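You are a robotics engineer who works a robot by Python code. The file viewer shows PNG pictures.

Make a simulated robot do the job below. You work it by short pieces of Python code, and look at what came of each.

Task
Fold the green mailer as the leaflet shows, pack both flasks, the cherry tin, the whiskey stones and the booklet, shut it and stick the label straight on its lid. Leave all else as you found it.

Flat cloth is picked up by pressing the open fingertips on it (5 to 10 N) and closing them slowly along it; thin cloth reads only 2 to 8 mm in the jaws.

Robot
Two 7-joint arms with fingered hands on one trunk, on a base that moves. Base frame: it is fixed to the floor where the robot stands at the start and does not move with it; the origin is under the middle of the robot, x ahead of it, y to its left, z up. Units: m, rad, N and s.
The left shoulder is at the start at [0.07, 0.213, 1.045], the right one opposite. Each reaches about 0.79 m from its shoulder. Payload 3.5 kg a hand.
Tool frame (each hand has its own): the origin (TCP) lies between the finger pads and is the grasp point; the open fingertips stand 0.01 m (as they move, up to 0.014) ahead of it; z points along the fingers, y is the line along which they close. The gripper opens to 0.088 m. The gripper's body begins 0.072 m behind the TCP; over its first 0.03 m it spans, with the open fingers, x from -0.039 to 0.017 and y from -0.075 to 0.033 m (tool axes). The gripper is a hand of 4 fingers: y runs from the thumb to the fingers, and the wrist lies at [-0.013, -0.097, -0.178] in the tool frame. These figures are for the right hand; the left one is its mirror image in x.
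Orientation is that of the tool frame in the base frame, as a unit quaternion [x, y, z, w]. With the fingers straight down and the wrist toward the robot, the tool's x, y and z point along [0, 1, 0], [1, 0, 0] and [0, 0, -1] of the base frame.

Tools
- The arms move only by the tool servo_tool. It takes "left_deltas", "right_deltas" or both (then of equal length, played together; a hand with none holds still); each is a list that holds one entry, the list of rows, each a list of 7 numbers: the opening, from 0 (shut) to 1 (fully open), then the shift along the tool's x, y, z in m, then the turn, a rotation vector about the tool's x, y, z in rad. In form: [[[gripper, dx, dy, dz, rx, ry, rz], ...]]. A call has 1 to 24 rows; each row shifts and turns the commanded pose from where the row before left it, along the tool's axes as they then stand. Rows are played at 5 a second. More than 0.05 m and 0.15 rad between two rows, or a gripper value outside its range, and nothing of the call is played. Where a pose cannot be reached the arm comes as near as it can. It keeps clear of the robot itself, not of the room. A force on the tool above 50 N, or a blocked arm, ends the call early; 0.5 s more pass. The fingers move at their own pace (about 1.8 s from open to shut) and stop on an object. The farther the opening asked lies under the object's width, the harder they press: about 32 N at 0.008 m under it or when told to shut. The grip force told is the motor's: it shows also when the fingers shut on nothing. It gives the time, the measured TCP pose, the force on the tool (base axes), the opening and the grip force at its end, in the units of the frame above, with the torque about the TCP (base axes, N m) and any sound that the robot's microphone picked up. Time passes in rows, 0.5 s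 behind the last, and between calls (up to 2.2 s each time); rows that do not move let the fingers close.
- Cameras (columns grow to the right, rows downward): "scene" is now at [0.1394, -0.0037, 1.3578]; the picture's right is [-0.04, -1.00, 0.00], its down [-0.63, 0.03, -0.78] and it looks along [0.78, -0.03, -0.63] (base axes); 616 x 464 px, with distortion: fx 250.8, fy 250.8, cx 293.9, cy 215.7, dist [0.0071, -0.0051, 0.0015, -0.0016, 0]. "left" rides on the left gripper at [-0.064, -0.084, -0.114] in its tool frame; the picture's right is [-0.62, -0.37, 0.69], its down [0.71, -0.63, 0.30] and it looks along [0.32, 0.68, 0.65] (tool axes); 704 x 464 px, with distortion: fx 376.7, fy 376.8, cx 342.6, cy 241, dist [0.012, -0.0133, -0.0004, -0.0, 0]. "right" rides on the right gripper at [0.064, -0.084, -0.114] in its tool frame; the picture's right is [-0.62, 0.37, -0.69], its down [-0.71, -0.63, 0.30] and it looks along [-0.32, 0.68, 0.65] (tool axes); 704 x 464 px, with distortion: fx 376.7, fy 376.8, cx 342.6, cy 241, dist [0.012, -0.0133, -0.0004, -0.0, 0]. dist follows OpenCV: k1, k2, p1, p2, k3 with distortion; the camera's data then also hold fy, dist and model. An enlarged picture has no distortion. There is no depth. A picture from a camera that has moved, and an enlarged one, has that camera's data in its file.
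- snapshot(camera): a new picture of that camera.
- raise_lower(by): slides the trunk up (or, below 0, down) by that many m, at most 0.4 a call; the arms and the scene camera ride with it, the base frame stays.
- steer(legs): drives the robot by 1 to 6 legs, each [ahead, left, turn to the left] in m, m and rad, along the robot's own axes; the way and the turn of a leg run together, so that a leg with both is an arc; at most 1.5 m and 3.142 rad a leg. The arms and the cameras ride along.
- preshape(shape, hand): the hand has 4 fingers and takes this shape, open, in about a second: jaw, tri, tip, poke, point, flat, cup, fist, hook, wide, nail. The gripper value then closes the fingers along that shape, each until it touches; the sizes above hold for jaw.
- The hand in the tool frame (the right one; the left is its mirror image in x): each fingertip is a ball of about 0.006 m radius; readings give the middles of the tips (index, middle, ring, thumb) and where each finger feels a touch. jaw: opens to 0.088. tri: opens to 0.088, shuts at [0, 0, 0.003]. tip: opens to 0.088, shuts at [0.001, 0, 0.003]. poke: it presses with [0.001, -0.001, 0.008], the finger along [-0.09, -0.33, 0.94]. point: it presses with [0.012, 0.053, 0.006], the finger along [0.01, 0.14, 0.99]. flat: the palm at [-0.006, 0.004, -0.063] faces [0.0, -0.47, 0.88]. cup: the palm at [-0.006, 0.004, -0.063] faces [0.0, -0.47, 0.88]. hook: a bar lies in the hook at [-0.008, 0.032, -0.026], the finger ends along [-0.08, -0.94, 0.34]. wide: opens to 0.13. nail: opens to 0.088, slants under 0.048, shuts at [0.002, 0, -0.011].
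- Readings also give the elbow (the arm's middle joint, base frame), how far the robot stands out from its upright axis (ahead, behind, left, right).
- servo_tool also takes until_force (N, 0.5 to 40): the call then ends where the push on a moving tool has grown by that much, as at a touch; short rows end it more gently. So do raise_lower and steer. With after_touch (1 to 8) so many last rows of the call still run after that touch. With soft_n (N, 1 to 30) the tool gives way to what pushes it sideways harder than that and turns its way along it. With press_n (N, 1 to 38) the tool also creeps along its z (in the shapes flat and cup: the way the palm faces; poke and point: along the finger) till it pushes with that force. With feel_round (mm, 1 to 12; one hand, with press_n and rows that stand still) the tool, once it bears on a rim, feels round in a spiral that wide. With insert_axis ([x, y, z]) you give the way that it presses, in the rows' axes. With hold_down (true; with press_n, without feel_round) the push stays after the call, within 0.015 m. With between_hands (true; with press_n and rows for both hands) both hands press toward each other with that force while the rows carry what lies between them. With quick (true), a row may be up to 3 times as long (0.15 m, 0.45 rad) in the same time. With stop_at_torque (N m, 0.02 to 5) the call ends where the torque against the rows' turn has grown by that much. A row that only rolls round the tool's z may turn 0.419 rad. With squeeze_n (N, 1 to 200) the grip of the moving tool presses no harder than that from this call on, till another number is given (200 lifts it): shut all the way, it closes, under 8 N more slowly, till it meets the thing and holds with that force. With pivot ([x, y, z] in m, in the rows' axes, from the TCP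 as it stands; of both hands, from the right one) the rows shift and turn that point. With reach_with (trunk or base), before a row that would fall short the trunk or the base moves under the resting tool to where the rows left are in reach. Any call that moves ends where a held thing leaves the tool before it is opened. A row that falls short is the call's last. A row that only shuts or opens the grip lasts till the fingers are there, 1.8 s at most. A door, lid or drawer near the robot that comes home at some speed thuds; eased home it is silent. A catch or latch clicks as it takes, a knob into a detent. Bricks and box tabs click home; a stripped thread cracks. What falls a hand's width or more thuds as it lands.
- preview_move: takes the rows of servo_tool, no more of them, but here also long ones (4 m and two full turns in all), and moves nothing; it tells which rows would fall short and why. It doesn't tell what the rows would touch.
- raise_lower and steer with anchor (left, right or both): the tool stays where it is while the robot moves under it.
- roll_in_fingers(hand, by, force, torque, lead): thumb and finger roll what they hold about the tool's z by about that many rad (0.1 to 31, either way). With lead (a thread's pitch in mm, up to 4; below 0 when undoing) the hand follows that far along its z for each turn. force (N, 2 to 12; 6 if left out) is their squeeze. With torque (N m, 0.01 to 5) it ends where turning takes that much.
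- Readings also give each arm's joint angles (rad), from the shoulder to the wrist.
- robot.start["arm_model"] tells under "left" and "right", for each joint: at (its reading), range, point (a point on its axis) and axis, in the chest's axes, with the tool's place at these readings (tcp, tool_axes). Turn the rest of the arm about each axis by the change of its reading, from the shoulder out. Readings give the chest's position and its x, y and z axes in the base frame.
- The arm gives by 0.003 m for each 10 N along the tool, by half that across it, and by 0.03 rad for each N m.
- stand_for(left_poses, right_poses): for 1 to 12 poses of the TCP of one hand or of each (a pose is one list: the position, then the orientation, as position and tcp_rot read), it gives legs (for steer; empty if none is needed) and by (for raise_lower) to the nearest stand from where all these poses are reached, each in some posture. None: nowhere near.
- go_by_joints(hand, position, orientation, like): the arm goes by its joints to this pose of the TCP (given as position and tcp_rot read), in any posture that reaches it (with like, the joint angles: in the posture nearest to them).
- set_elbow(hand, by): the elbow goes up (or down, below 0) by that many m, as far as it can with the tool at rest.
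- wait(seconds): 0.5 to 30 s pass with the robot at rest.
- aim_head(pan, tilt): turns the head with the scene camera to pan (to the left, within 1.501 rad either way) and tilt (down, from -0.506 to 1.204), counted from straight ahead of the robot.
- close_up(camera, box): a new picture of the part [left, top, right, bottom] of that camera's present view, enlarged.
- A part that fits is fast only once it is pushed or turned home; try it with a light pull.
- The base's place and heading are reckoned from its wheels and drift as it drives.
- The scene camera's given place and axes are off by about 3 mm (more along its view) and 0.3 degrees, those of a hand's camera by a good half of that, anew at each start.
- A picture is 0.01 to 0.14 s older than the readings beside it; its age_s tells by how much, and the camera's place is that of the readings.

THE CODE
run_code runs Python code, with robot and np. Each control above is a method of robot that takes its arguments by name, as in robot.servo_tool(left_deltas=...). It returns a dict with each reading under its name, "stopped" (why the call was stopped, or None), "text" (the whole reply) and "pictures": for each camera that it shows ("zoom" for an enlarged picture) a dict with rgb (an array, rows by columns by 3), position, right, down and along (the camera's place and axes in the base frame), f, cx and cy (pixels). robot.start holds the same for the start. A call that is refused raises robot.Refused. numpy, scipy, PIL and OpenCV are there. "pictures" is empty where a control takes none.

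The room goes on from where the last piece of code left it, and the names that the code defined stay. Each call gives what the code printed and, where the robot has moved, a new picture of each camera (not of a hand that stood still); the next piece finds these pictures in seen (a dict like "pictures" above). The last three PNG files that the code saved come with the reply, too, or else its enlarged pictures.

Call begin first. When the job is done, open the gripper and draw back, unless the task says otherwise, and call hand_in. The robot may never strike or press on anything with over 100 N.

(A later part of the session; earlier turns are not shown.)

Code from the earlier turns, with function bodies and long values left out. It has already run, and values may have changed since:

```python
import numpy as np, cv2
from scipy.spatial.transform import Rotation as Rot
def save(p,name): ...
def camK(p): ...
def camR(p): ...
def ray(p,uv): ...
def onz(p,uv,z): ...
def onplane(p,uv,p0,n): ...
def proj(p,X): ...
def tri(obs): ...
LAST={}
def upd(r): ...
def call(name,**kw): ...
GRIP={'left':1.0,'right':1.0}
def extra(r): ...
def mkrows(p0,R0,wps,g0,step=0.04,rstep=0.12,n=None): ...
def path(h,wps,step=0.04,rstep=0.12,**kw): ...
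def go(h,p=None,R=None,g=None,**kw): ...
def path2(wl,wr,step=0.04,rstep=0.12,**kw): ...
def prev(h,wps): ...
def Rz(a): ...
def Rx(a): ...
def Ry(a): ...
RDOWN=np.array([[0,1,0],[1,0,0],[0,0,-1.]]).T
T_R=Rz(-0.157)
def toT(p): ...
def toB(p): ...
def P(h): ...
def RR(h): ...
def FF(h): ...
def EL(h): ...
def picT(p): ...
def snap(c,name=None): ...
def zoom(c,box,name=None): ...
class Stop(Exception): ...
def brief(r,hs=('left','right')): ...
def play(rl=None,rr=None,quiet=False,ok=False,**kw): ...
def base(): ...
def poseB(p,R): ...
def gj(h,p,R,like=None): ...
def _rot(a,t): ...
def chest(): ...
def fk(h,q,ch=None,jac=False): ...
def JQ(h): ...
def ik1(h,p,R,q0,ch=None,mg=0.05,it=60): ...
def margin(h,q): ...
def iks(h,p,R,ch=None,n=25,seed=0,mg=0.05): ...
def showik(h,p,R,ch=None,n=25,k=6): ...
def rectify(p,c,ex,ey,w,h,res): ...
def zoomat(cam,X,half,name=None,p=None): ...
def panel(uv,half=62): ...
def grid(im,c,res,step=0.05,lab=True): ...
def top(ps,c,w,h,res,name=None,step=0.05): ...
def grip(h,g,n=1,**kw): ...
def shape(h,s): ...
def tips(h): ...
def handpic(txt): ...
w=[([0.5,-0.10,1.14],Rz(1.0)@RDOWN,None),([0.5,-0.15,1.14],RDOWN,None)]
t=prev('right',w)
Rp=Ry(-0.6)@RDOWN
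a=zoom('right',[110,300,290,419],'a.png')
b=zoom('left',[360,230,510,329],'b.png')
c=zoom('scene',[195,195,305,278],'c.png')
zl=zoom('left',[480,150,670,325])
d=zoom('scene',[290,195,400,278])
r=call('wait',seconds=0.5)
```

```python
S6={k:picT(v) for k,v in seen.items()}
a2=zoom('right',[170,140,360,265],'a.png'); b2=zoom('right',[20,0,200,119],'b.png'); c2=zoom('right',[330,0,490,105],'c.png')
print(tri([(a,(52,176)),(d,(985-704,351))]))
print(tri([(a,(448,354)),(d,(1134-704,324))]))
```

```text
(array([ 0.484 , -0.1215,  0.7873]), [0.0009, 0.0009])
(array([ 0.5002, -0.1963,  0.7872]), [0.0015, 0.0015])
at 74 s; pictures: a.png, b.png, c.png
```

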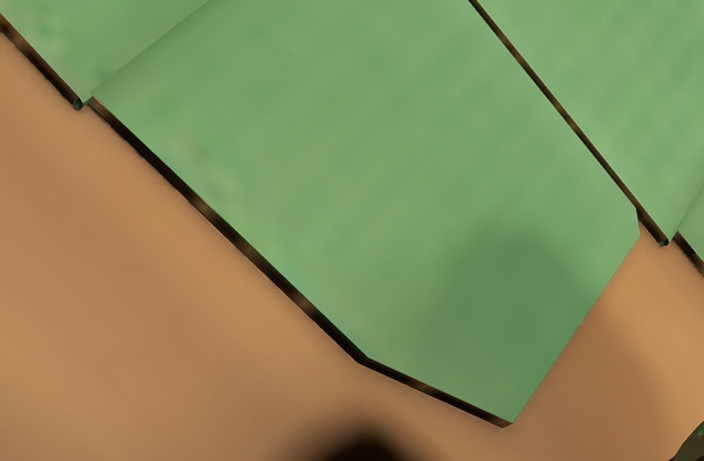

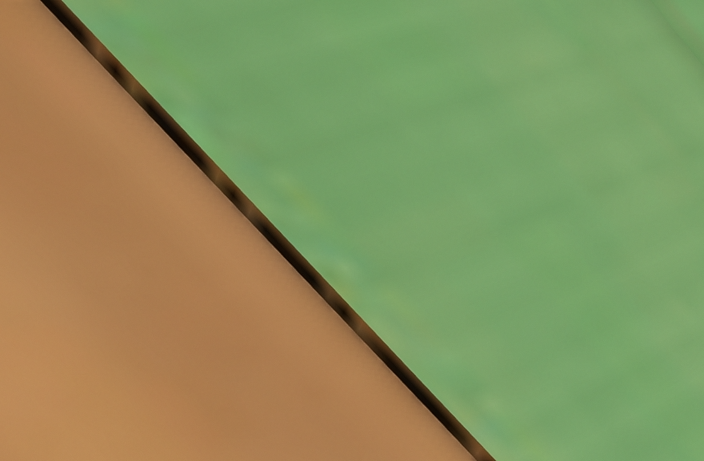

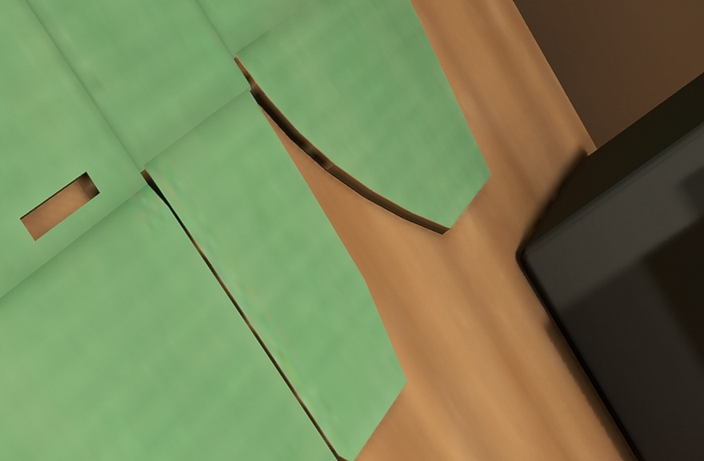

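```python
sc=snap('scene')
zs=[zoomat('scene',[x,y,0.78],42,p=sc) for x in (0.95,0.72,0.55) for y in (0.2,0.0,-0.2)]
top([sc]+zs,[0.765,0,0.783],0.62,0.58,0.0005,'a.png')
pl=snap('left'); pr=snap('right')
i1=top([pl,zoom('left',[400,60,704,260]),zoom('left',[350,150,654,350])],[0.65,0.15,0.783],0.32,0.36,0.0005)
i2=top([pr,zoom('right',[150,0,454,200]),zoom('right',[100,70,404,270])],[0.65,-0.15,0.783],0.32,0.36,0.0005)
save(np.hstack([i1,i2]),'b.png')
```

```text
at 74 s; pictures: a.png, b.png
```

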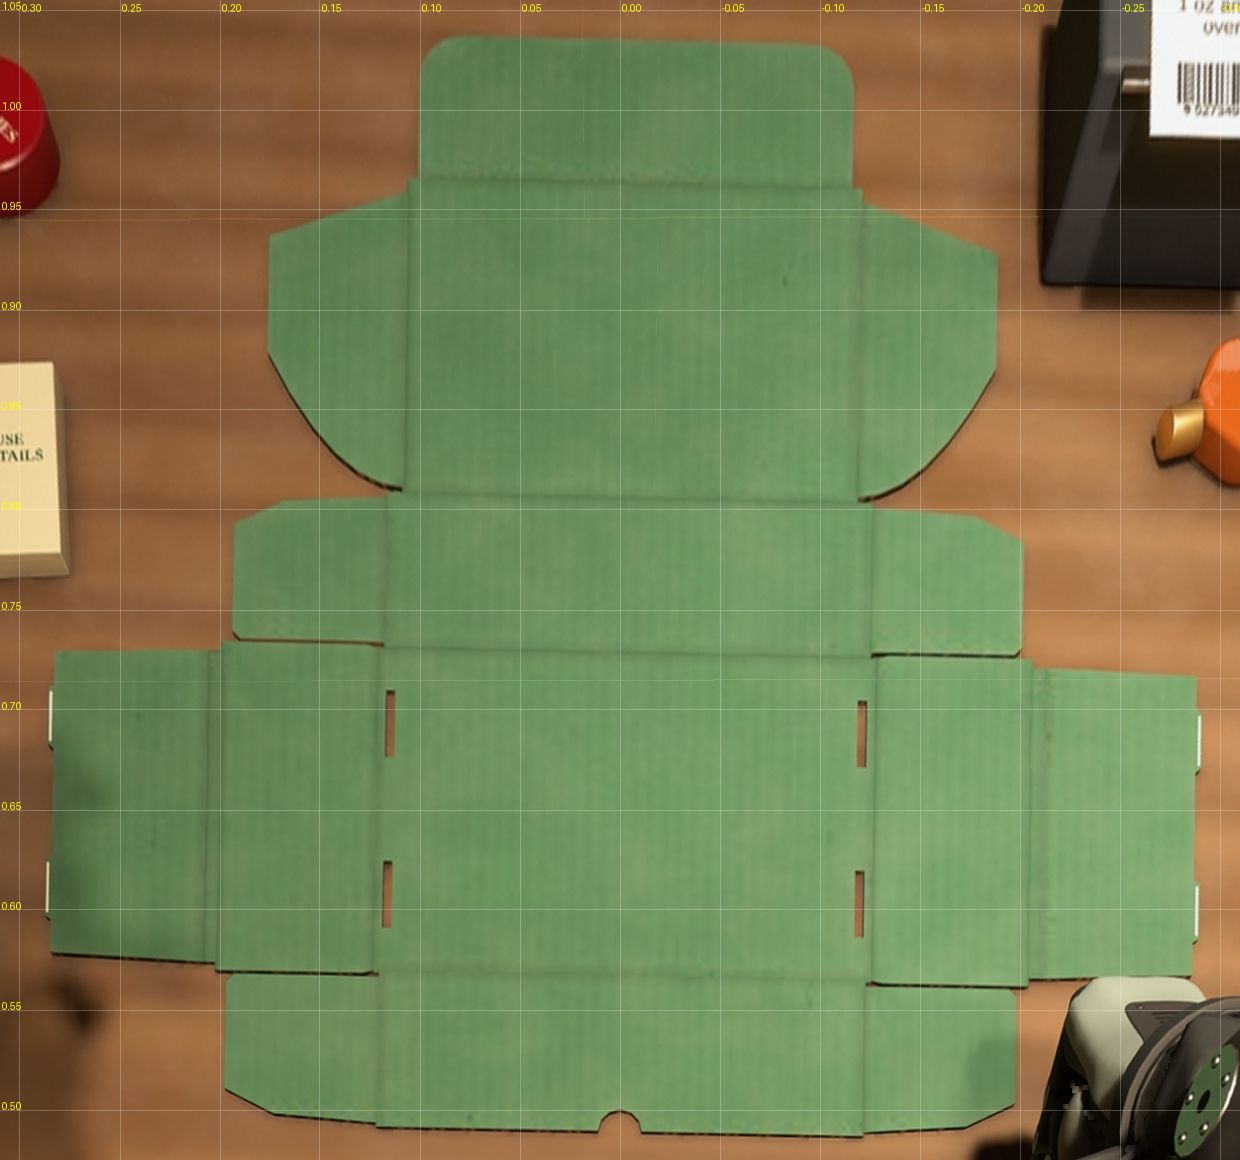

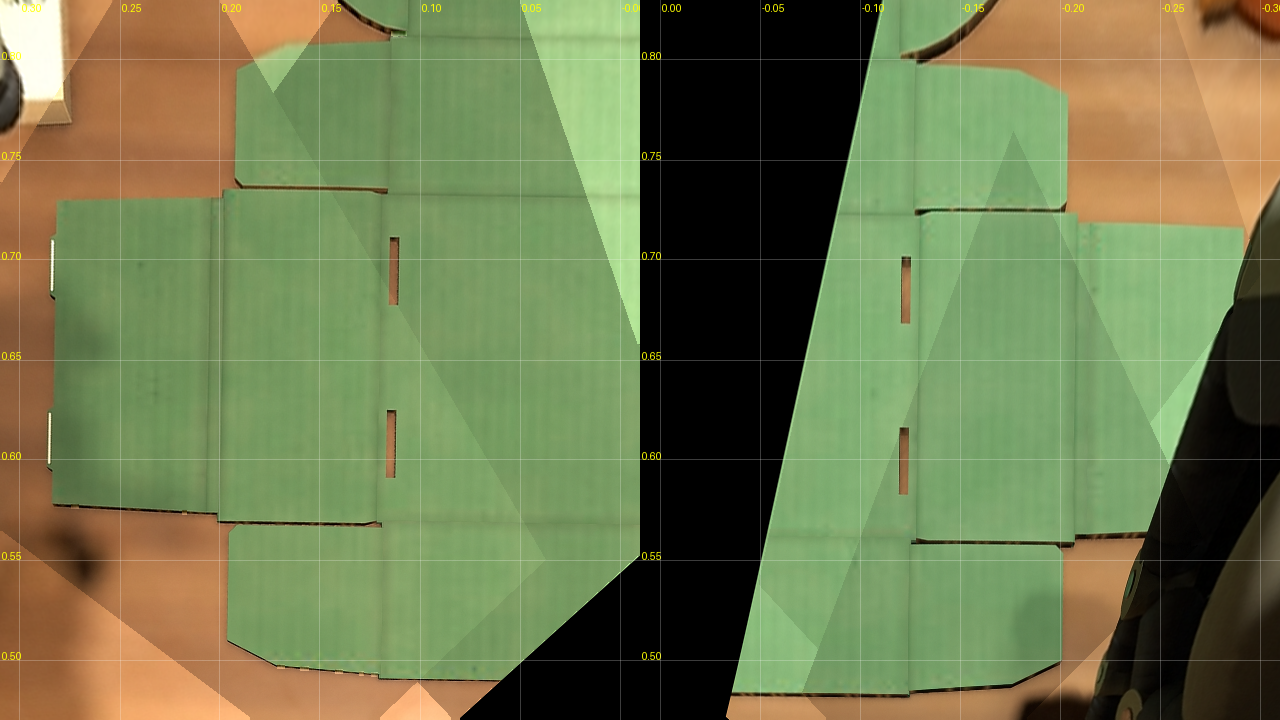

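```python
lib9=r'''
ZT=0.780; ZB=0.783
BX=np.array([0.647,-0.003,-0.02])
def B(u,v,h=0.): return np.array([BX[0],BX[1],ZB])+Rz(BX[2])@np.array([u,v,h],float)
def toBox(p): return (np.array(p)-np.array([BX[0],BX[1],ZB]))@Rz(BX[2])
def ori(yaw=0,pitch=0,roll=0):
    """yaw: heading of tool y; pitch>0: fingers swing forward (toward tool y); roll>0 about heading axis"""
    return Rz(yaw+BX[2])@Rx(roll)@Ry(-pitch)@RDOWN
def armballs(h,q,ch=None):
    p,R,pts=fk(h,q,ch); s=1 if h=='right' else -1; out=[]
    for t in np.linspace(0,1,5): out.append((pts[1]+(pts[3]-pts[1])*t,0.068))
    for t in np.linspace(0,1,6): out.append((pts[3]+(pts[4]-pts[3])*t,0.062-0.017*t))
    out.append((pts[5],0.045)); out.append((pts[6],0.04))
    for c,r in [((-0.012*s,-0.05,-0.115),0.037),((-0.01*s,-0.015,-0.085),0.03),((-0.01*s,0.02,-0.06),0.03),((0.064*s,-0.084,-0.118),0.022)]: out.append((p+R@np.array(c),r))
    return out
LF0=np.array([0.535,0,0.78]); LFU=np.array([0.515,0,0.857])
def d_leaflet(c):
    t=np.clip((c-LF0)@LFU,0,0.325); y=np.clip(c[1],-0.765,-0.333); x=LF0+t*LFU; x[1]=y
    return np.linalg.norm(c-x)
def d_box(c,lo,hi): return np.linalg.norm(c-np.clip(c,lo,hi))
def clear(h,q=None,ch=None):
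    bs=armballs(h,JQ(h) if q is None else q,ch)
    return dict(wall=min(0.522-0.018*(c[0]-0.0)-c[1]-r for c,r in bs), leaf=min(d_leaflet(c)-r for c,r in bs),
      table=min(d_box(c,[0.385,-0.96,0.72],[1.08,0.47,0.78])-r for c,r in bs), disp=min(d_box(c,[0.91,-0.33,0.78],[1.04,-0.21,0.86])-r for c,r in bs), back=min(1.09-c[0]-r for c,r in bs))
def armgap(ql=None,qr=None):
    a=armballs('left',JQ('left') if ql is None else ql); b=armballs('right',JQ('right') if qr is None else qr)
    return min(np.linalg.norm(c-d)-r-s for c,r in a for d,s in b)
def fmt(d): return ' '.join('%s %.3f'%kv for kv in d.items() if kv[1]<0.08)
def sim(h,wps,ch=None,q0=None,pr=True):
    q=JQ(h) if q0 is None else np.array(q0); p,R,_=fk(h,q,ch); worst={}; mg=9; emax=0
    if q0 is None and ch is None: off=p-P(h)
    else: off=np.zeros(3)
    for w in wps:
        p1=p if w[0] is None else np.array(w[0])+off; R1=R if w[1] is None else w[1]; rv=Rot.from_matrix(R.T@R1).as_rotvec()
        k=max(1,int(np.linalg.norm(p1-p)/0.04)+1,int(np.linalg.norm(rv)/0.2)+1)
        for t in np.arange(1,k+1)/k:
            q,e=ik1(h,p+(p1-p)*t,R@Rot.from_rotvec(rv*t).as_matrix(),q,ch,0.02); emax=max(emax,e); mg=min(mg,margin(h,q))
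            for a,b in clear(h,q,ch).items(): worst[a]=min(worst.get(a,9),b)
        p,R=p1,R1
    if pr: print(h,'sim err %.3f mg %.2f'%(emax,mg),fmt(worst),'q',q.round(2),'el',fk(h,q,ch)[2][3].round(2))
    return q,emax,worst
def mv(h,wps,chunk=8,step=0.04,rstep=0.12,force=False,**kw):
    """checked free-air move"""
    t=prev(h,wps)
    if 'short' in t and not force: print(t); raise Stop('preview')
    rows=mkrows(P(h),RR(h),wps,GRIP[h],step,rstep)
    for i in range(0,len(rows),chunk):
        c0=clear(h); r=play(**{('rl' if h=='left' else 'rr'):rows[i:i+chunk]},quiet=True,**kw); c=clear(h)
        if any(c[k]<0.015 and c[k]<c0[k]-0.002 for k in('wall','leaf')): brief(r,[h]); print(c); raise Stop('close')
    brief(r,[h]); print('   q',JQ(h).round(2),fmt(clear(h))); return r
'''
open('lib9.py','w').write(lib9); exec(lib9)
w=[([0.60,0.12,0.95],ori(-0.6),0.7),(B(0.005,0.065,0.04),ori(-1.0),0.7)]
sim('left',w); print(prev('left',w))
w2=[(B(-0.14,-0.08,0.05),ori(0.0,0.15),None)]
sim('right',w2); print(prev('right',w2))
```

```text
left sim err 0.000 mg 0.11 table 0.075 q [ 1.88  0.12  0.48  0.95 -0.08 -0.62 -1.01] el [0.36 0.24 1.13]
every row is in reach
left fingertips at the last pose, as now bent (base frame): [[1.016, -0.267, 0.823], [1.029, -0.263, 0.822], [1.042, -0.257, 0.825], [0.982, -0.174, 0.823]]
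right sim err 0.000 mg 0.25  q [1.96 0.34 1.09 2.04 1.2  0.62 0.13] el [ 0.34 -0.28  1.16]
every row is in reach
right fingertips at the last pose, as now bent (base frame): [[0.834, -0.336, 0.828], [0.823, -0.344, 0.87], [0.817, -0.357, 0.876], [0.826, -0.332, 0.864]]
at 74 s; pictures: scene
```

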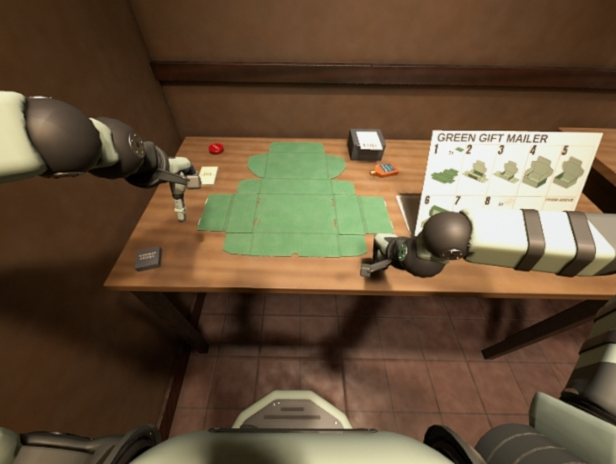

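```python
mv('left',w)
go('left',B(0.005,0.065,0.014))
r=grip('left',0.7,n=6,press_n=8,hold_down=True); print(tips('left'))
shape('right','nail'); grip('right',0.5); print(LAST['right_fingertips'])
mv('right',[(B(-0.145,-0.08,0.035),ori(0.0,0.15),None)])
print(tips('right'))
zoomat('scene',B(-0.12,-0.06,0.02),45,'a.png');
```

```text
L p [0.6547 0.0618 0.8227] z [-0.    0.01 -1.  ] y [ 0.52 -0.85 -0.01] F [ 0.2  0.2 -0.5] w 0.0609 gf 0.1 el [0.36 0.24 1.13]
   q [ 1.89  0.11  0.45  0.96 -0.11 -0.61 -0.98] table 0.075
L p [0.6513 0.0637 0.7989] z [-0.  0. -1.] y [ 0.52 -0.85 -0.  ] F [ 0.2 -0.1  0.5] w 0.0609 gf 0.1 el [0.36 0.23 1.11]
L p [0.652  0.0626 0.7915] z [ 0.01 -0.   -1.  ] y [ 0.53 -0.85  0.  ] F [-1.3  0.5  9.6] w 0.0645 gf 2.6 el [0.36 0.23 1.11]
[[0.6673 0.0286 0.7883]
 [0.6778 0.0373 0.7887]
 [0.691  0.0427 0.7918]
 [0.632  0.0946 0.7884]]
R p [ 0.4465 -0.1991  0.8285] z [-0.01 -0.   -1.  ] y [ 1.   -0.   -0.01] F [ 0.1  0.2 -0.3] w 0.0431 gf 0.0 el [ 0.26 -0.42  1.15]
[[-0.0004, 0.0291, -0.0098], [-0.0065, -0.0025, -0.0386], [-0.0209, -0.0063, -0.0465], [0.0008, -0.0291, -0.0109]]
R p [ 0.501  -0.0826  0.818 ] z [ 0.15 -0.   -0.99] y [ 0.99 -0.02  0.15] F [ 0.3  0.8 -0.2] w 0.0431 gf 0.0 el [ 0.34 -0.29  1.16]
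   q [1.94 0.34 1.07 2.06 1.19 0.66 0.15] table 0.074
[[ 0.5282 -0.0835  0.8321]
 [ 0.4925 -0.0889  0.8558]
 [ 0.4873 -0.1033  0.863 ]
 [ 0.4706 -0.0812  0.8244]]
at 86 s; pictures: scene, right, left, a.png
```

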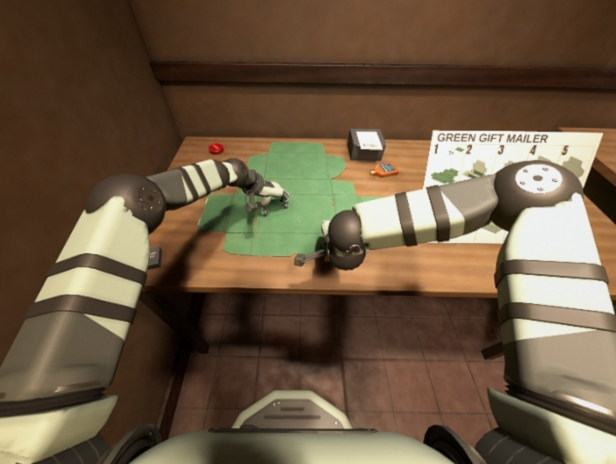

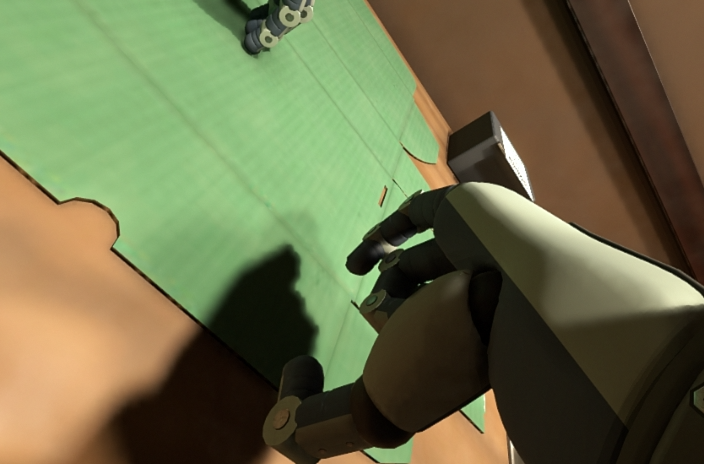

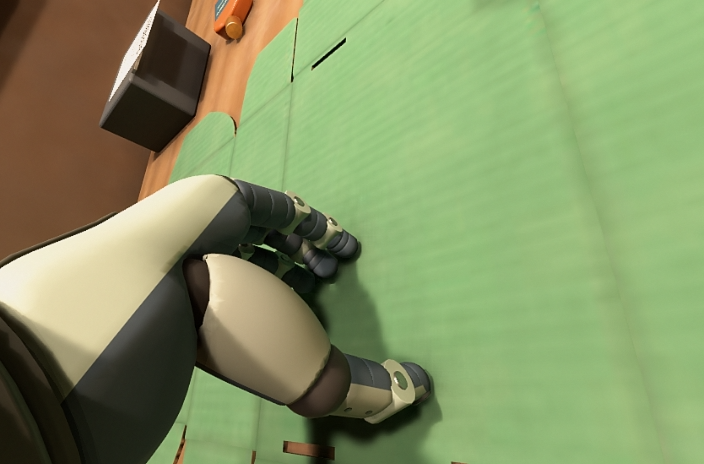

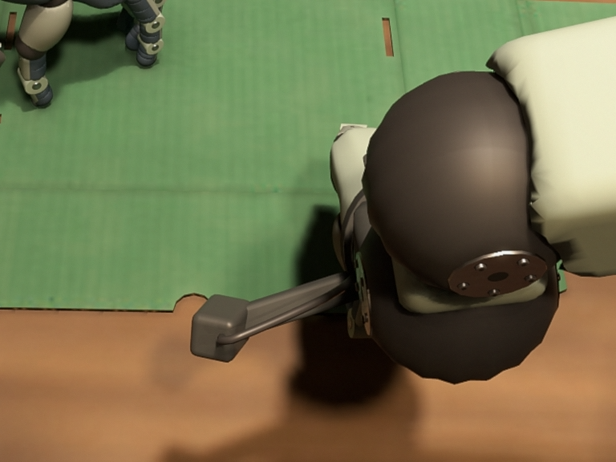

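```python
go('right',P('right')+[0,0,-0.028],quiet=True)
r=go('right',P('right')+[0,0,-0.02],step=0.002,until_force=2); print(tips('right')[[0,3]])
z0=P('right')[2]
r=go('right',P('right')+[0.0,0,-0.0007]); r=grip('right',0.5,n=3); print(LAST['right_mean force'])
zoomat('right',tips('right')[3],70,'a.png')
r=go('right',P('right')+[0.02,0,0],step=0.002,until_force=6); print(tips('right')[[0,3]]); print(r['text'].split('right_position')[1][:900])
zoomat('right',tips('right')[3],70,'b.png');
```

```text
R p [ 0.4996 -0.0812  0.7797] z [ 0.15 -0.   -0.99] y [ 0.99 -0.02  0.15] F [ 0.1 -0.1  0.8] w 0.0431 gf 0.0 el [ 0.35 -0.28  1.13]
  !! stopped in row 7 (right hand): the force on the tool changed by as much as was asked; the commanded pose now lies on the row's line, as far along as the tool got []
[[ 0.5269 -0.0821  0.7938]
 [ 0.4706 -0.081   0.7867]]
R p [ 0.4999 -0.0809  0.7794] z [ 0.15 -0.   -0.99] y [ 0.99 -0.02  0.15] F [ 0.5 -0.   0.7] w 0.0431 gf 0.0 el [ 0.35 -0.28  1.12]
R p [ 0.4999 -0.0812  0.7794] z [ 0.15 -0.   -0.99] y [ 0.99 -0.02  0.15] F [ 0.4  0.6 -0.7] w 0.044 gf 0.0 el [ 0.35 -0.28  1.13]
[0.25, -0.01, 1.02]
R p [ 0.5168 -0.0814  0.7791] z [ 0.15 -0.   -0.99] y [ 0.99 -0.01  0.15] F [-0.5 -0.6  0.8] w 0.0435 gf 0.0 el [ 0.35 -0.28  1.12]
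  !! stopped in row 10 (right hand): the force on the tool changed by as much as was asked; the commanded pose now lies on the row's line, as far along as the tool got []
[[ 0.5441 -0.0822  0.7931]
 [ 0.4863 -0.0794  0.787 ]]
: [0.8437, -0.3415, 0.7791]
right_tcp_rot: [0.763, 0.642, 0.047, 0.058]
right_contact_force: [-0.6, -0.5, 0.8]
right_moment: [0.03, 0.06, 0.01]
right_grip_width: 0.0435
right_grip_force: 0.0
right_shape: nail
right_fingertips: [[-0.0004, 0.0291, -0.0098], [-0.0065, -0.0025, -0.0386], [-0.0209, -0.0063, -0.0465], [0.0015, -0.029, -0.0124]]
right_touch: [-, -, -, [-0.001, -0.0249, -0.0059]]
right_joint angles: [1.84, 0.323, 1.009, 1.943, 1.056, 0.721, 0.017]
right_elbow: [0.6482, -0.5138, 1.1241]
right joints allow a turn about the tool's z of: [1.745, -3.491]
trunk travel left (down, up): [-0.626, 0.214]
robot x, y, heading: [0.3461, -0.1803, -0.157]
stands out: [0.71, 0.265, 0.298, 0.351]
chest position: [0.3464, -0.1786, 1.0618]
chest axes: [[0.9877, -0.1563, -0.0024], [0.1563, 0.9877, 0.0003], [0.0024, -0.0007, 1.0]]
head pan, tilt: [0.002, 0.852]
stops so far: 1
stopped in row 10 (rig
at 92 s; pictures: scene, right, a.png, b.png
```

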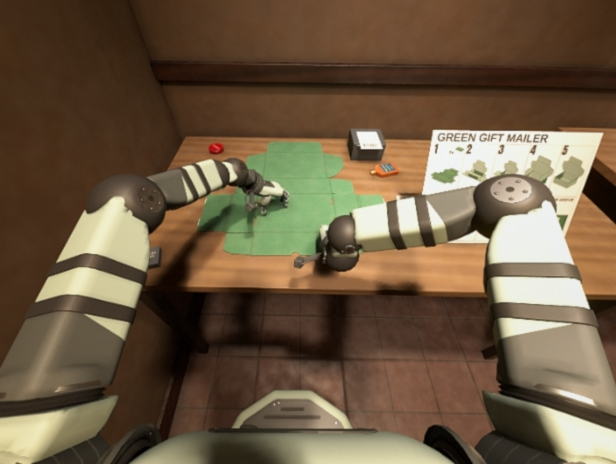

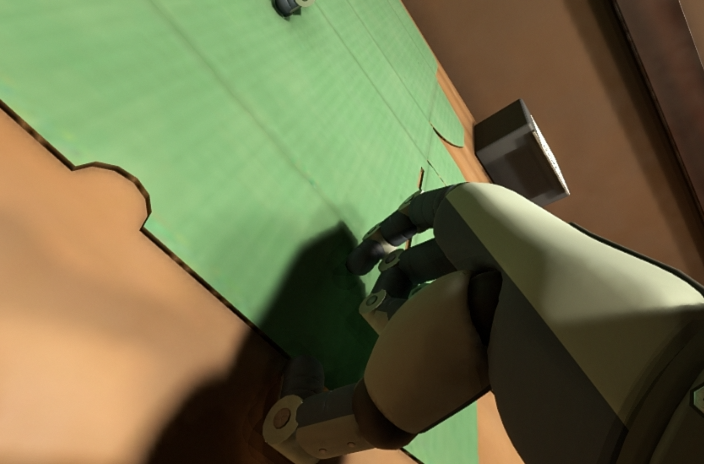

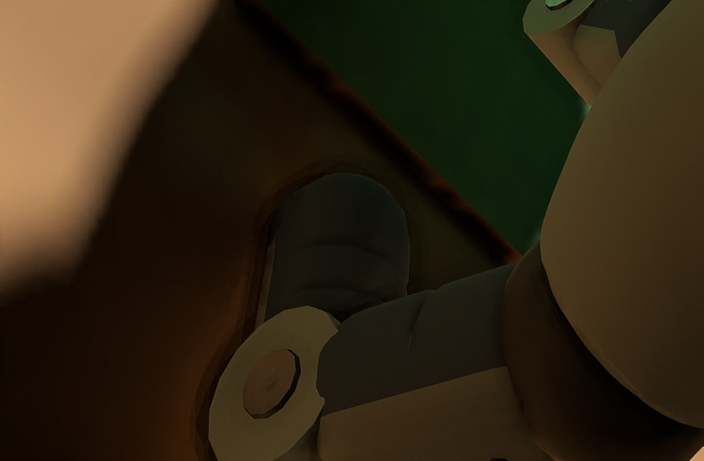

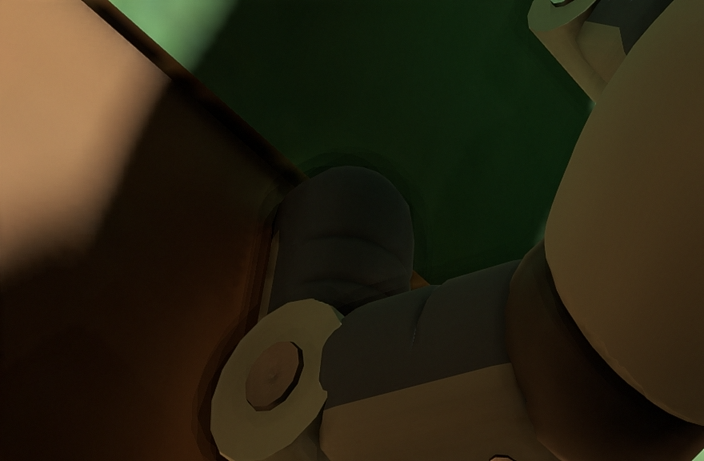

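```python
def touch(h): return LAST.get(h+'_touch') if (h+'_touch:') in LAST['text'] else None
print(touch('right'),touch('left'),FF('left'))
p0=P('right')
r=path('right',[(p0+[0.0015,0,0],None,None),(p0+[0.002,0,0.012],None,None)],step=0.002); print(touch('right'),tips('right')[3])
zoomat('right',tips('right')[3]+[0,0.03,0],100,'a.png');
```

```text
[None, None, None, [-0.001, -0.0249, -0.0059]] [[-0.0082, 0.039, 0.0099], [0.0072, 0.0359, 0.0102], None, [-0.0027, -0.0398, 0.0087]] [ 1.2428 -0.8157  8.3   ]
R p [ 0.5195 -0.0818  0.7904] z [ 0.15 -0.01 -0.99] y [ 0.99 -0.02  0.15] F [ 0.7 -0.7 -0.6] w 0.0431 gf 0.0 el [ 0.35 -0.28  1.13]
None [ 0.4883 -0.0807  0.7965]
at 94 s; pictures: scene, right, a.png
```

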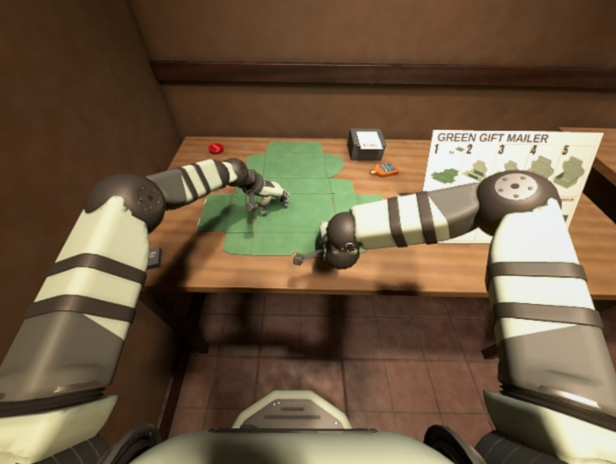

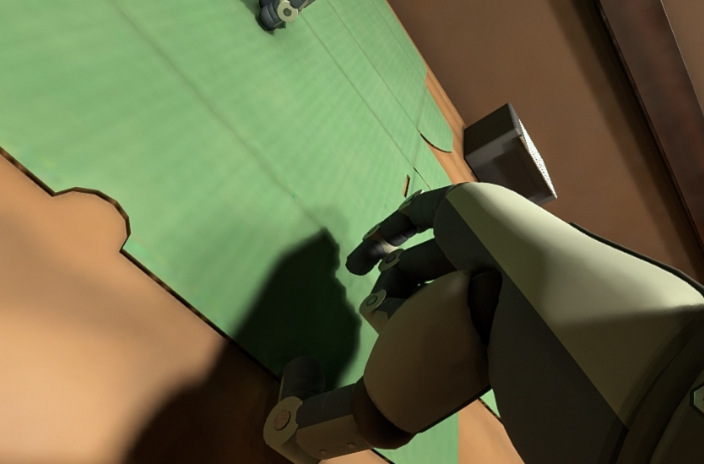

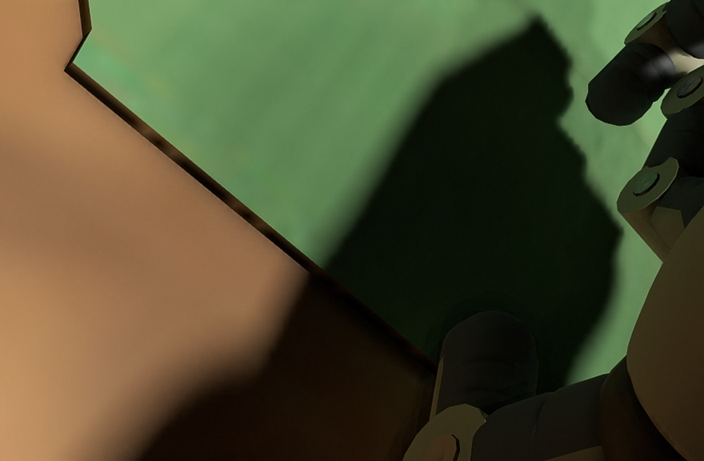

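```python
pr=snap('right'); sc=snap('scene')
i1=top([pr,zoom('right',[0,100,330,318])],[0.53,-0.02,0.783],0.2,0.2,0.0003,step=0.01)
i2=top([sc,zoomat('scene',B(-0.1,0.05),42,p=sc)],[0.53,0.03,0.783],0.2,0.2,0.0003,step=0.01)
save(np.hstack([i1,i2]),'a.png')
print(proj(snap('left'),tips('right')[3]))
```

```text
[ 742.8378 -233.9144]
at 94 s; pictures: a.png
```

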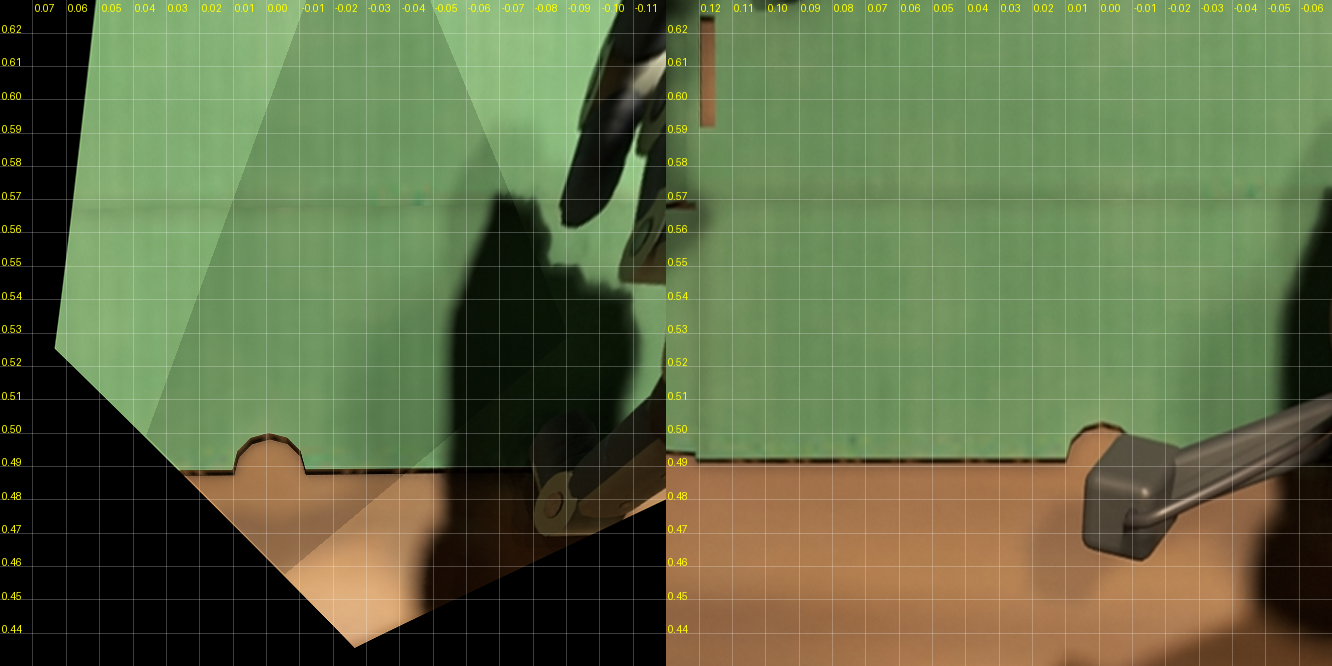

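```python
BX[:]=[0.649,-0.002,0.0]
r=grip('left',0.7,n=5,press_n=16,hold_down=True)
go('right',P('right')+[-0.015,0,0.005],quiet=True)
R1=ori(0,0.10)
def tcp_for(h,i,X,R): return np.array(X)-R@np.array(LAST[h+'_fingertips'][i])
go('right',tcp_for('right',3,[0.474,-0.035,0.792],R1),R1,step=0.02); print(armgap())
r=grip('right',0.5,n=6,press_n=4); print(tips('right')[[0,3]],touch('right'))
rows=mkrows(P('right'),RR('right'),[(P('right')+[0.013,0,0],None,None)],0.5,step=0.001)
r=play(rr=rows,press_n=4); print(tips('right')[[0,3]],touch('right'))
zoomat('right',tips('right')[3]+[0,0.02,0],80,'a.png');
```

```text
L p [0.6524 0.0616 0.793 ] z [ 0.01  0.   -1.  ] y [ 0.53 -0.85  0.  ] F [ 0.5 -1.  16.9] w 0.0586 gf 0.4 el [0.36 0.23 1.11]
R p [ 0.5041 -0.035   0.7862] z [ 0.1   0.   -0.99] y [0.99 0.   0.1 ] F [ 0.3 -0.2 -0.3] w 0.0431 gf 0.0 el [ 0.36 -0.24  1.13]
0.10970046003169856
R p [ 0.5052 -0.0347  0.7796] z [ 0.1   0.   -0.99] y [0.99 0.   0.1 ] F [-0.2 -0.2  4.6] w 0.0431 gf 0.1 el [ 0.36 -0.24  1.13]
[[ 0.5332 -0.0351  0.7923]
 [ 0.4764 -0.0342  0.7869]] [None, None, None, [-0.0033, -0.0251, -0.0039]]
R p [ 0.517  -0.0346  0.7785] z [ 0.1  0.  -1. ] y [ 1.  -0.   0.1] F [-2.6  0.1  5.3] w 0.0445 gf 0.0 el [ 0.35 -0.24  1.13]
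[[ 0.545  -0.0351  0.7911]
 [ 0.4867 -0.0348  0.787 ]] [None, None, None, [-0.0017, -0.026, -0.0052]]
at 102 s; pictures: scene, right, a.png
```

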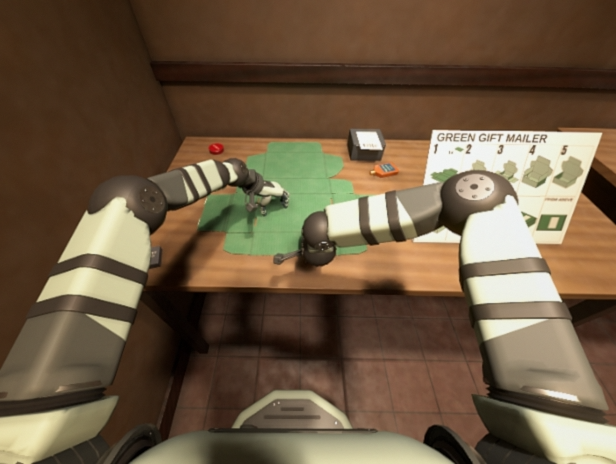

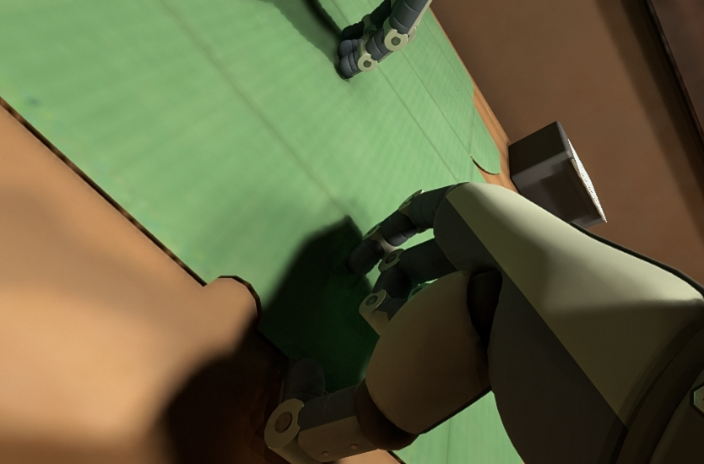

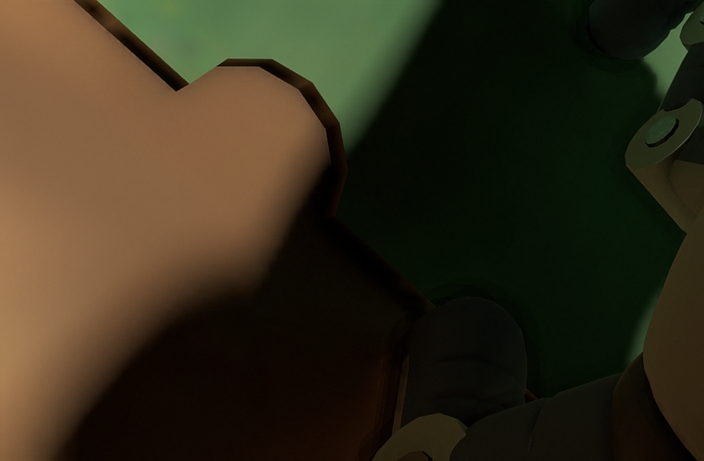

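```python
for i in range(3):
    rows=[[0.5]+list(RR('right').T@np.array([0.0007,0,0]))+[0,0,0]]*3+[[0.5,0,0,0,0,0,0]]*2
    r=play(rr=rows,press_n=4,quiet=True); print(P('right'),tips('right')[3],touch('right'),T_R.T@np.array(LAST['right_mean force']),FF('left').round(1),LAST['right_grip_width'])
    if FF('right')[0]<-8: break
pr=snap('right')
i1=top([pr,zoom('right',[60,160,390,378])],[0.51,0.0,0.783],0.15,0.12,0.0002,'a.png',step=0.01)
```

```text
[ 0.5173 -0.0349  0.7784] [ 0.4871 -0.0352  0.787 ] [None, None, None, [-0.0011, -0.0245, -0.0065]] [-5.6867 -0.5965  3.5   ] [ 1.8 -1.5 15.5] 0.0438
[ 0.5192 -0.0362  0.7776] [ 0.4884 -0.0362  0.7869] [None, None, None, [0.0, -0.0246, -0.0058]] [-7.6646 -1.2133  3.15  ] [ 2.8 -0.8 14.3] 0.044
[ 0.5227 -0.0341  0.7786] [ 0.4923 -0.0335  0.7868] [None, None, None, [-0.0011, -0.0243, -0.0066]] [-7.7396 -1.9542  2.84  ] [ 2.   0.  14.5] 0.0437
at 106 s; pictures: scene, right, a.png
```

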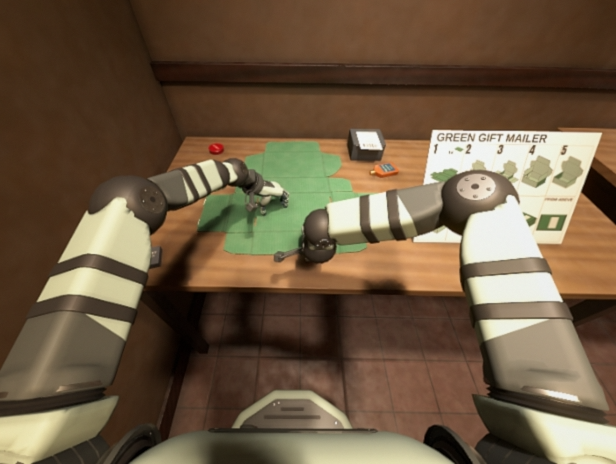

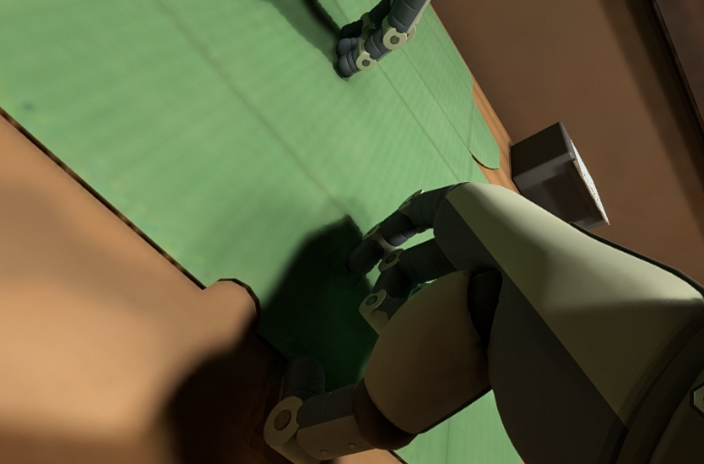

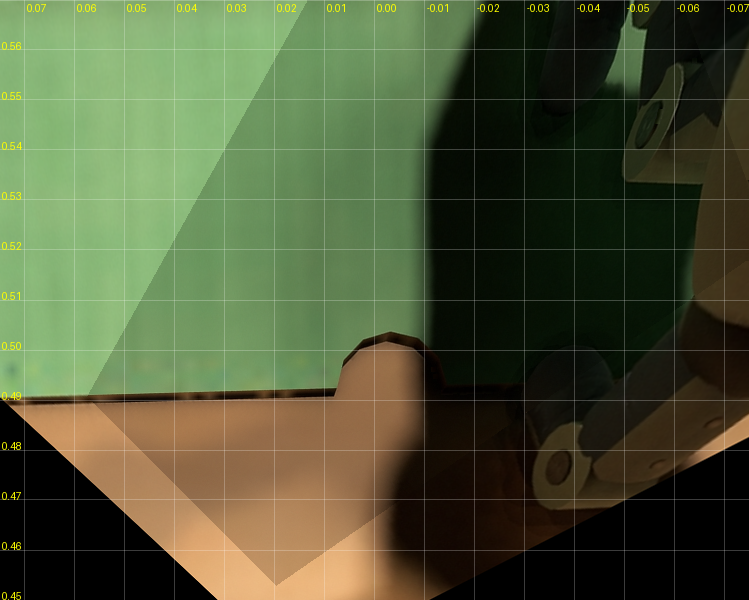

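```python
def drows(h,d,n,g=None): return [[GRIP[h] if g is None else g]+list(RR(h).T@np.array(d)/n)+[0,0,0]]*n
for i in range(3):
    r=play(rr=drows('right',[0.0018,0,0.005],4)+[[0.5,0,0,0,0,0,0]]*2,quiet=True); print(P('right'),tips('right')[3],touch('right'),T_R.T@np.array(LAST['right_mean force']),FF('left').round(1),LAST['right_grip_width'])
zoomat('right',tips('right')[3]+[0,0.02,0],80,'a.png');
```

```text
[ 0.5235 -0.0353  0.7807] [ 0.4939 -0.0343  0.7894] [None, None, None, [-0.0017, -0.0247, -0.0041]] [-6.9743 -2.0558 -0.46  ] [ 2.5  0.8 15.3] 0.0439
[ 0.5269 -0.0363  0.7872] [ 0.4979 -0.0365  0.797 ] [None, None, None, [-0.0014, -0.0251, -0.0046]] [-5.5852 -0.8538 -0.64  ] [ 2.4  0.6 16.6] 0.0439
[ 0.5311 -0.0345  0.7924] [ 0.501  -0.0346  0.8016] None [0.4069 0.4998 0.37  ] [ 2.5  0.4 16.1] 0.0439
at 110 s; pictures: scene, right, a.png
```

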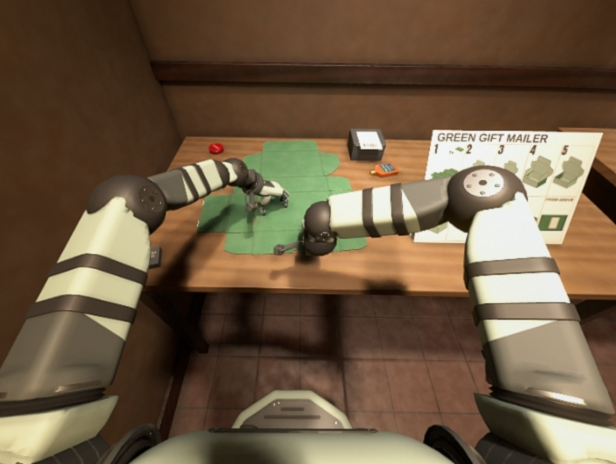

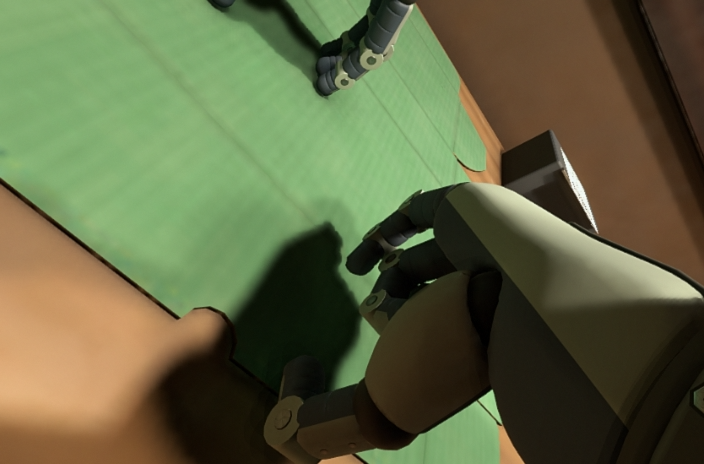

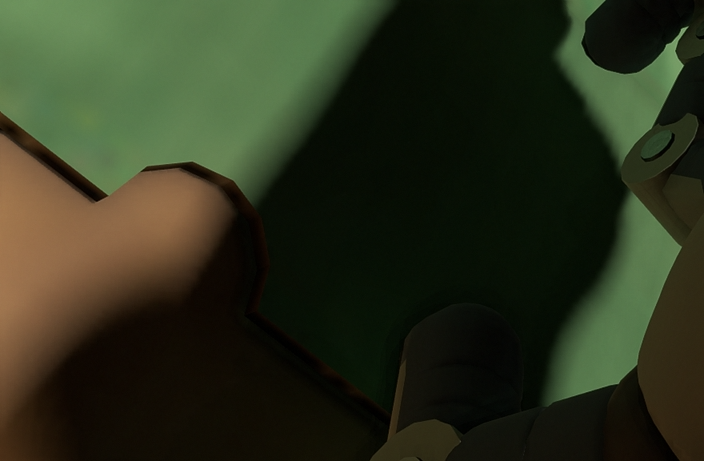

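```python
pr=snap('right'); sc=snap('scene')
i1=top([pr,zoom('right',[0,160,330,378])],[0.53,0.03,0.783],0.2,0.16,0.0003,step=0.01)
i2=top([sc,zoomat('scene',B(-0.1,0.08),42,p=sc)],[0.53,0.1,0.783],0.25,0.16,0.0003,step=0.01)
save(np.hstack([i1,i2]),'a.png')
zs=[zoomat('scene',[x,y,0.78],42,p=sc) for x in (0.95,0.72,0.55) for y in (0.2,0.0,-0.2)]
top([sc]+zs,[0.765,0,0.783],0.66,0.6,0.0007,'b.png');
```

```text
at 110 s; pictures: a.png, b.png
```

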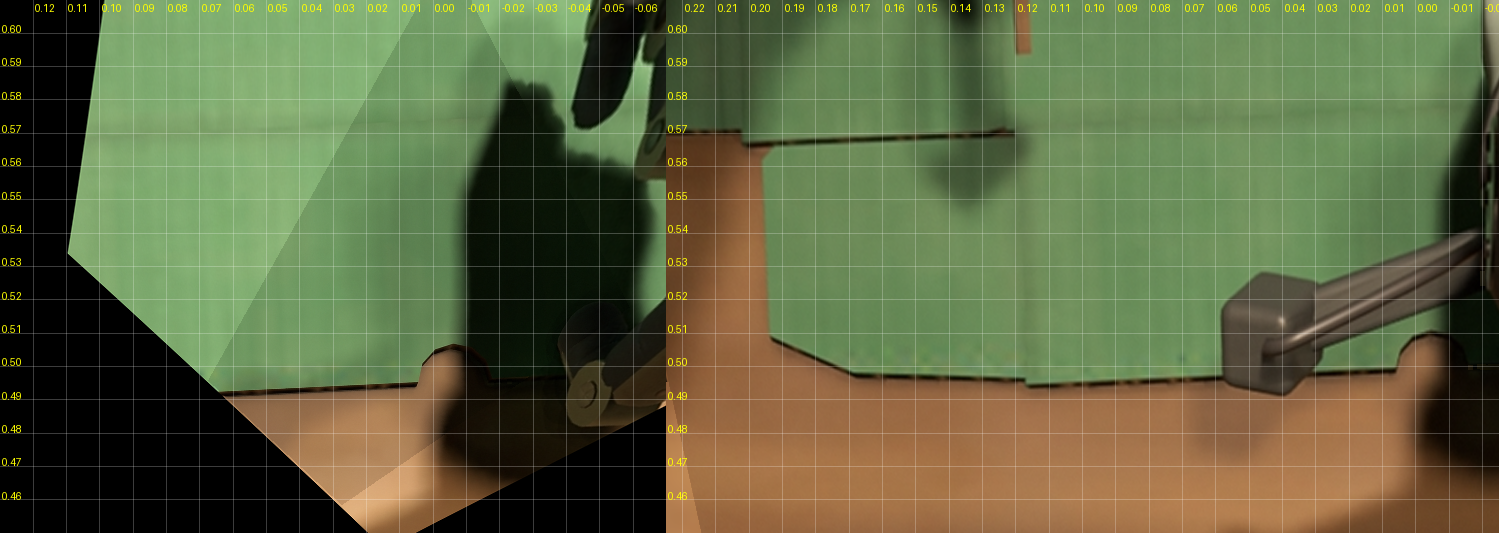

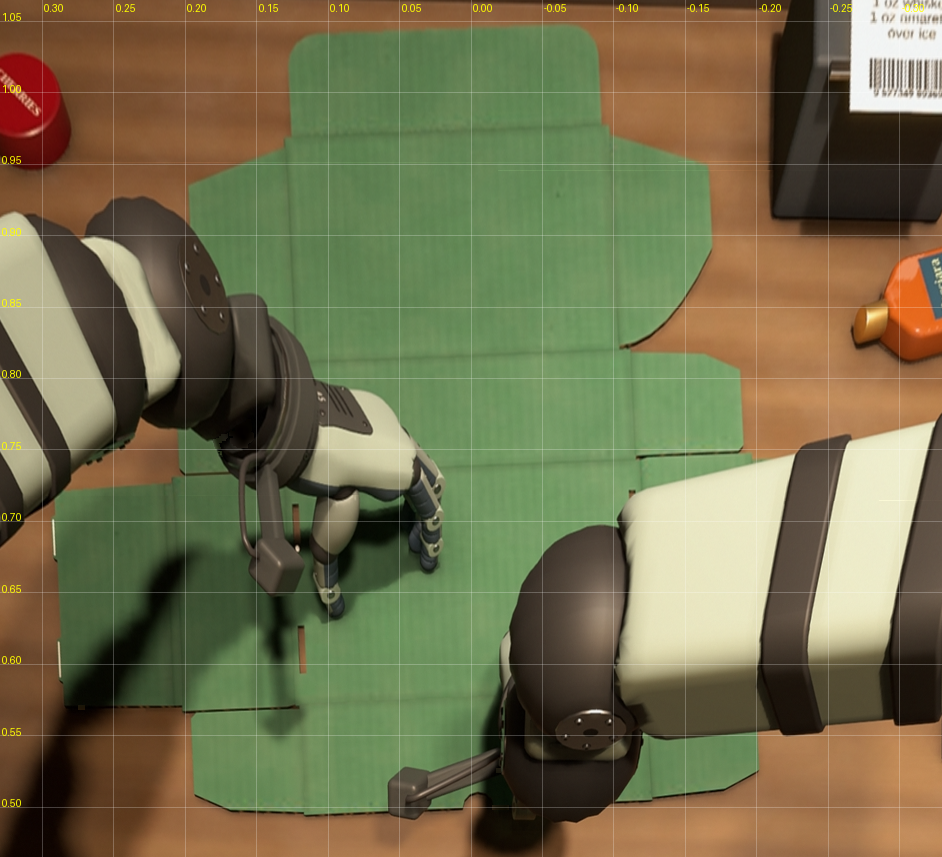

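```python
go('right',P('right')+[0,0,0.03],quiet=True)
mv('right',[([0.48,-0.16,0.90],ori(0),None)])
R1=Rz(-0.06)@RR('left')
rows=mkrows(P('left'),RR('left'),[(P('left')+[-0.135,0,0],R1,None)],0.7,step=0.008)
r=play(rl=rows+[[0.7,0,0,0,0,0,0]]*2,press_n=8,hold_down=True); print(JQ('left'),fmt(clear('left')))
```

```text
R p [ 0.48   -0.1604  0.901 ] z [ 0.01  0.01 -1.  ] y [1.   0.   0.01] F [ 0.6 -0.  -0.4] w 0.0439 gf 0.1 el [ 0.27 -0.38  1.2 ]
   q [ 2.21  0.69  1.11  2.17  1.17  0.27 -0.14] 
L p [0.5188 0.0635 0.792 ] z [ 0.01  0.   -1.  ] y [ 0.47 -0.88  0.  ] F [ 3.3 -0.9  6.9] w 0.0596 gf 0.2 el [0.32 0.27 1.2 ]
[ 2.143  0.222  0.358  1.737 -0.157 -0.134 -1.084] table 0.045
at 116 s; pictures: scene, right, left
```

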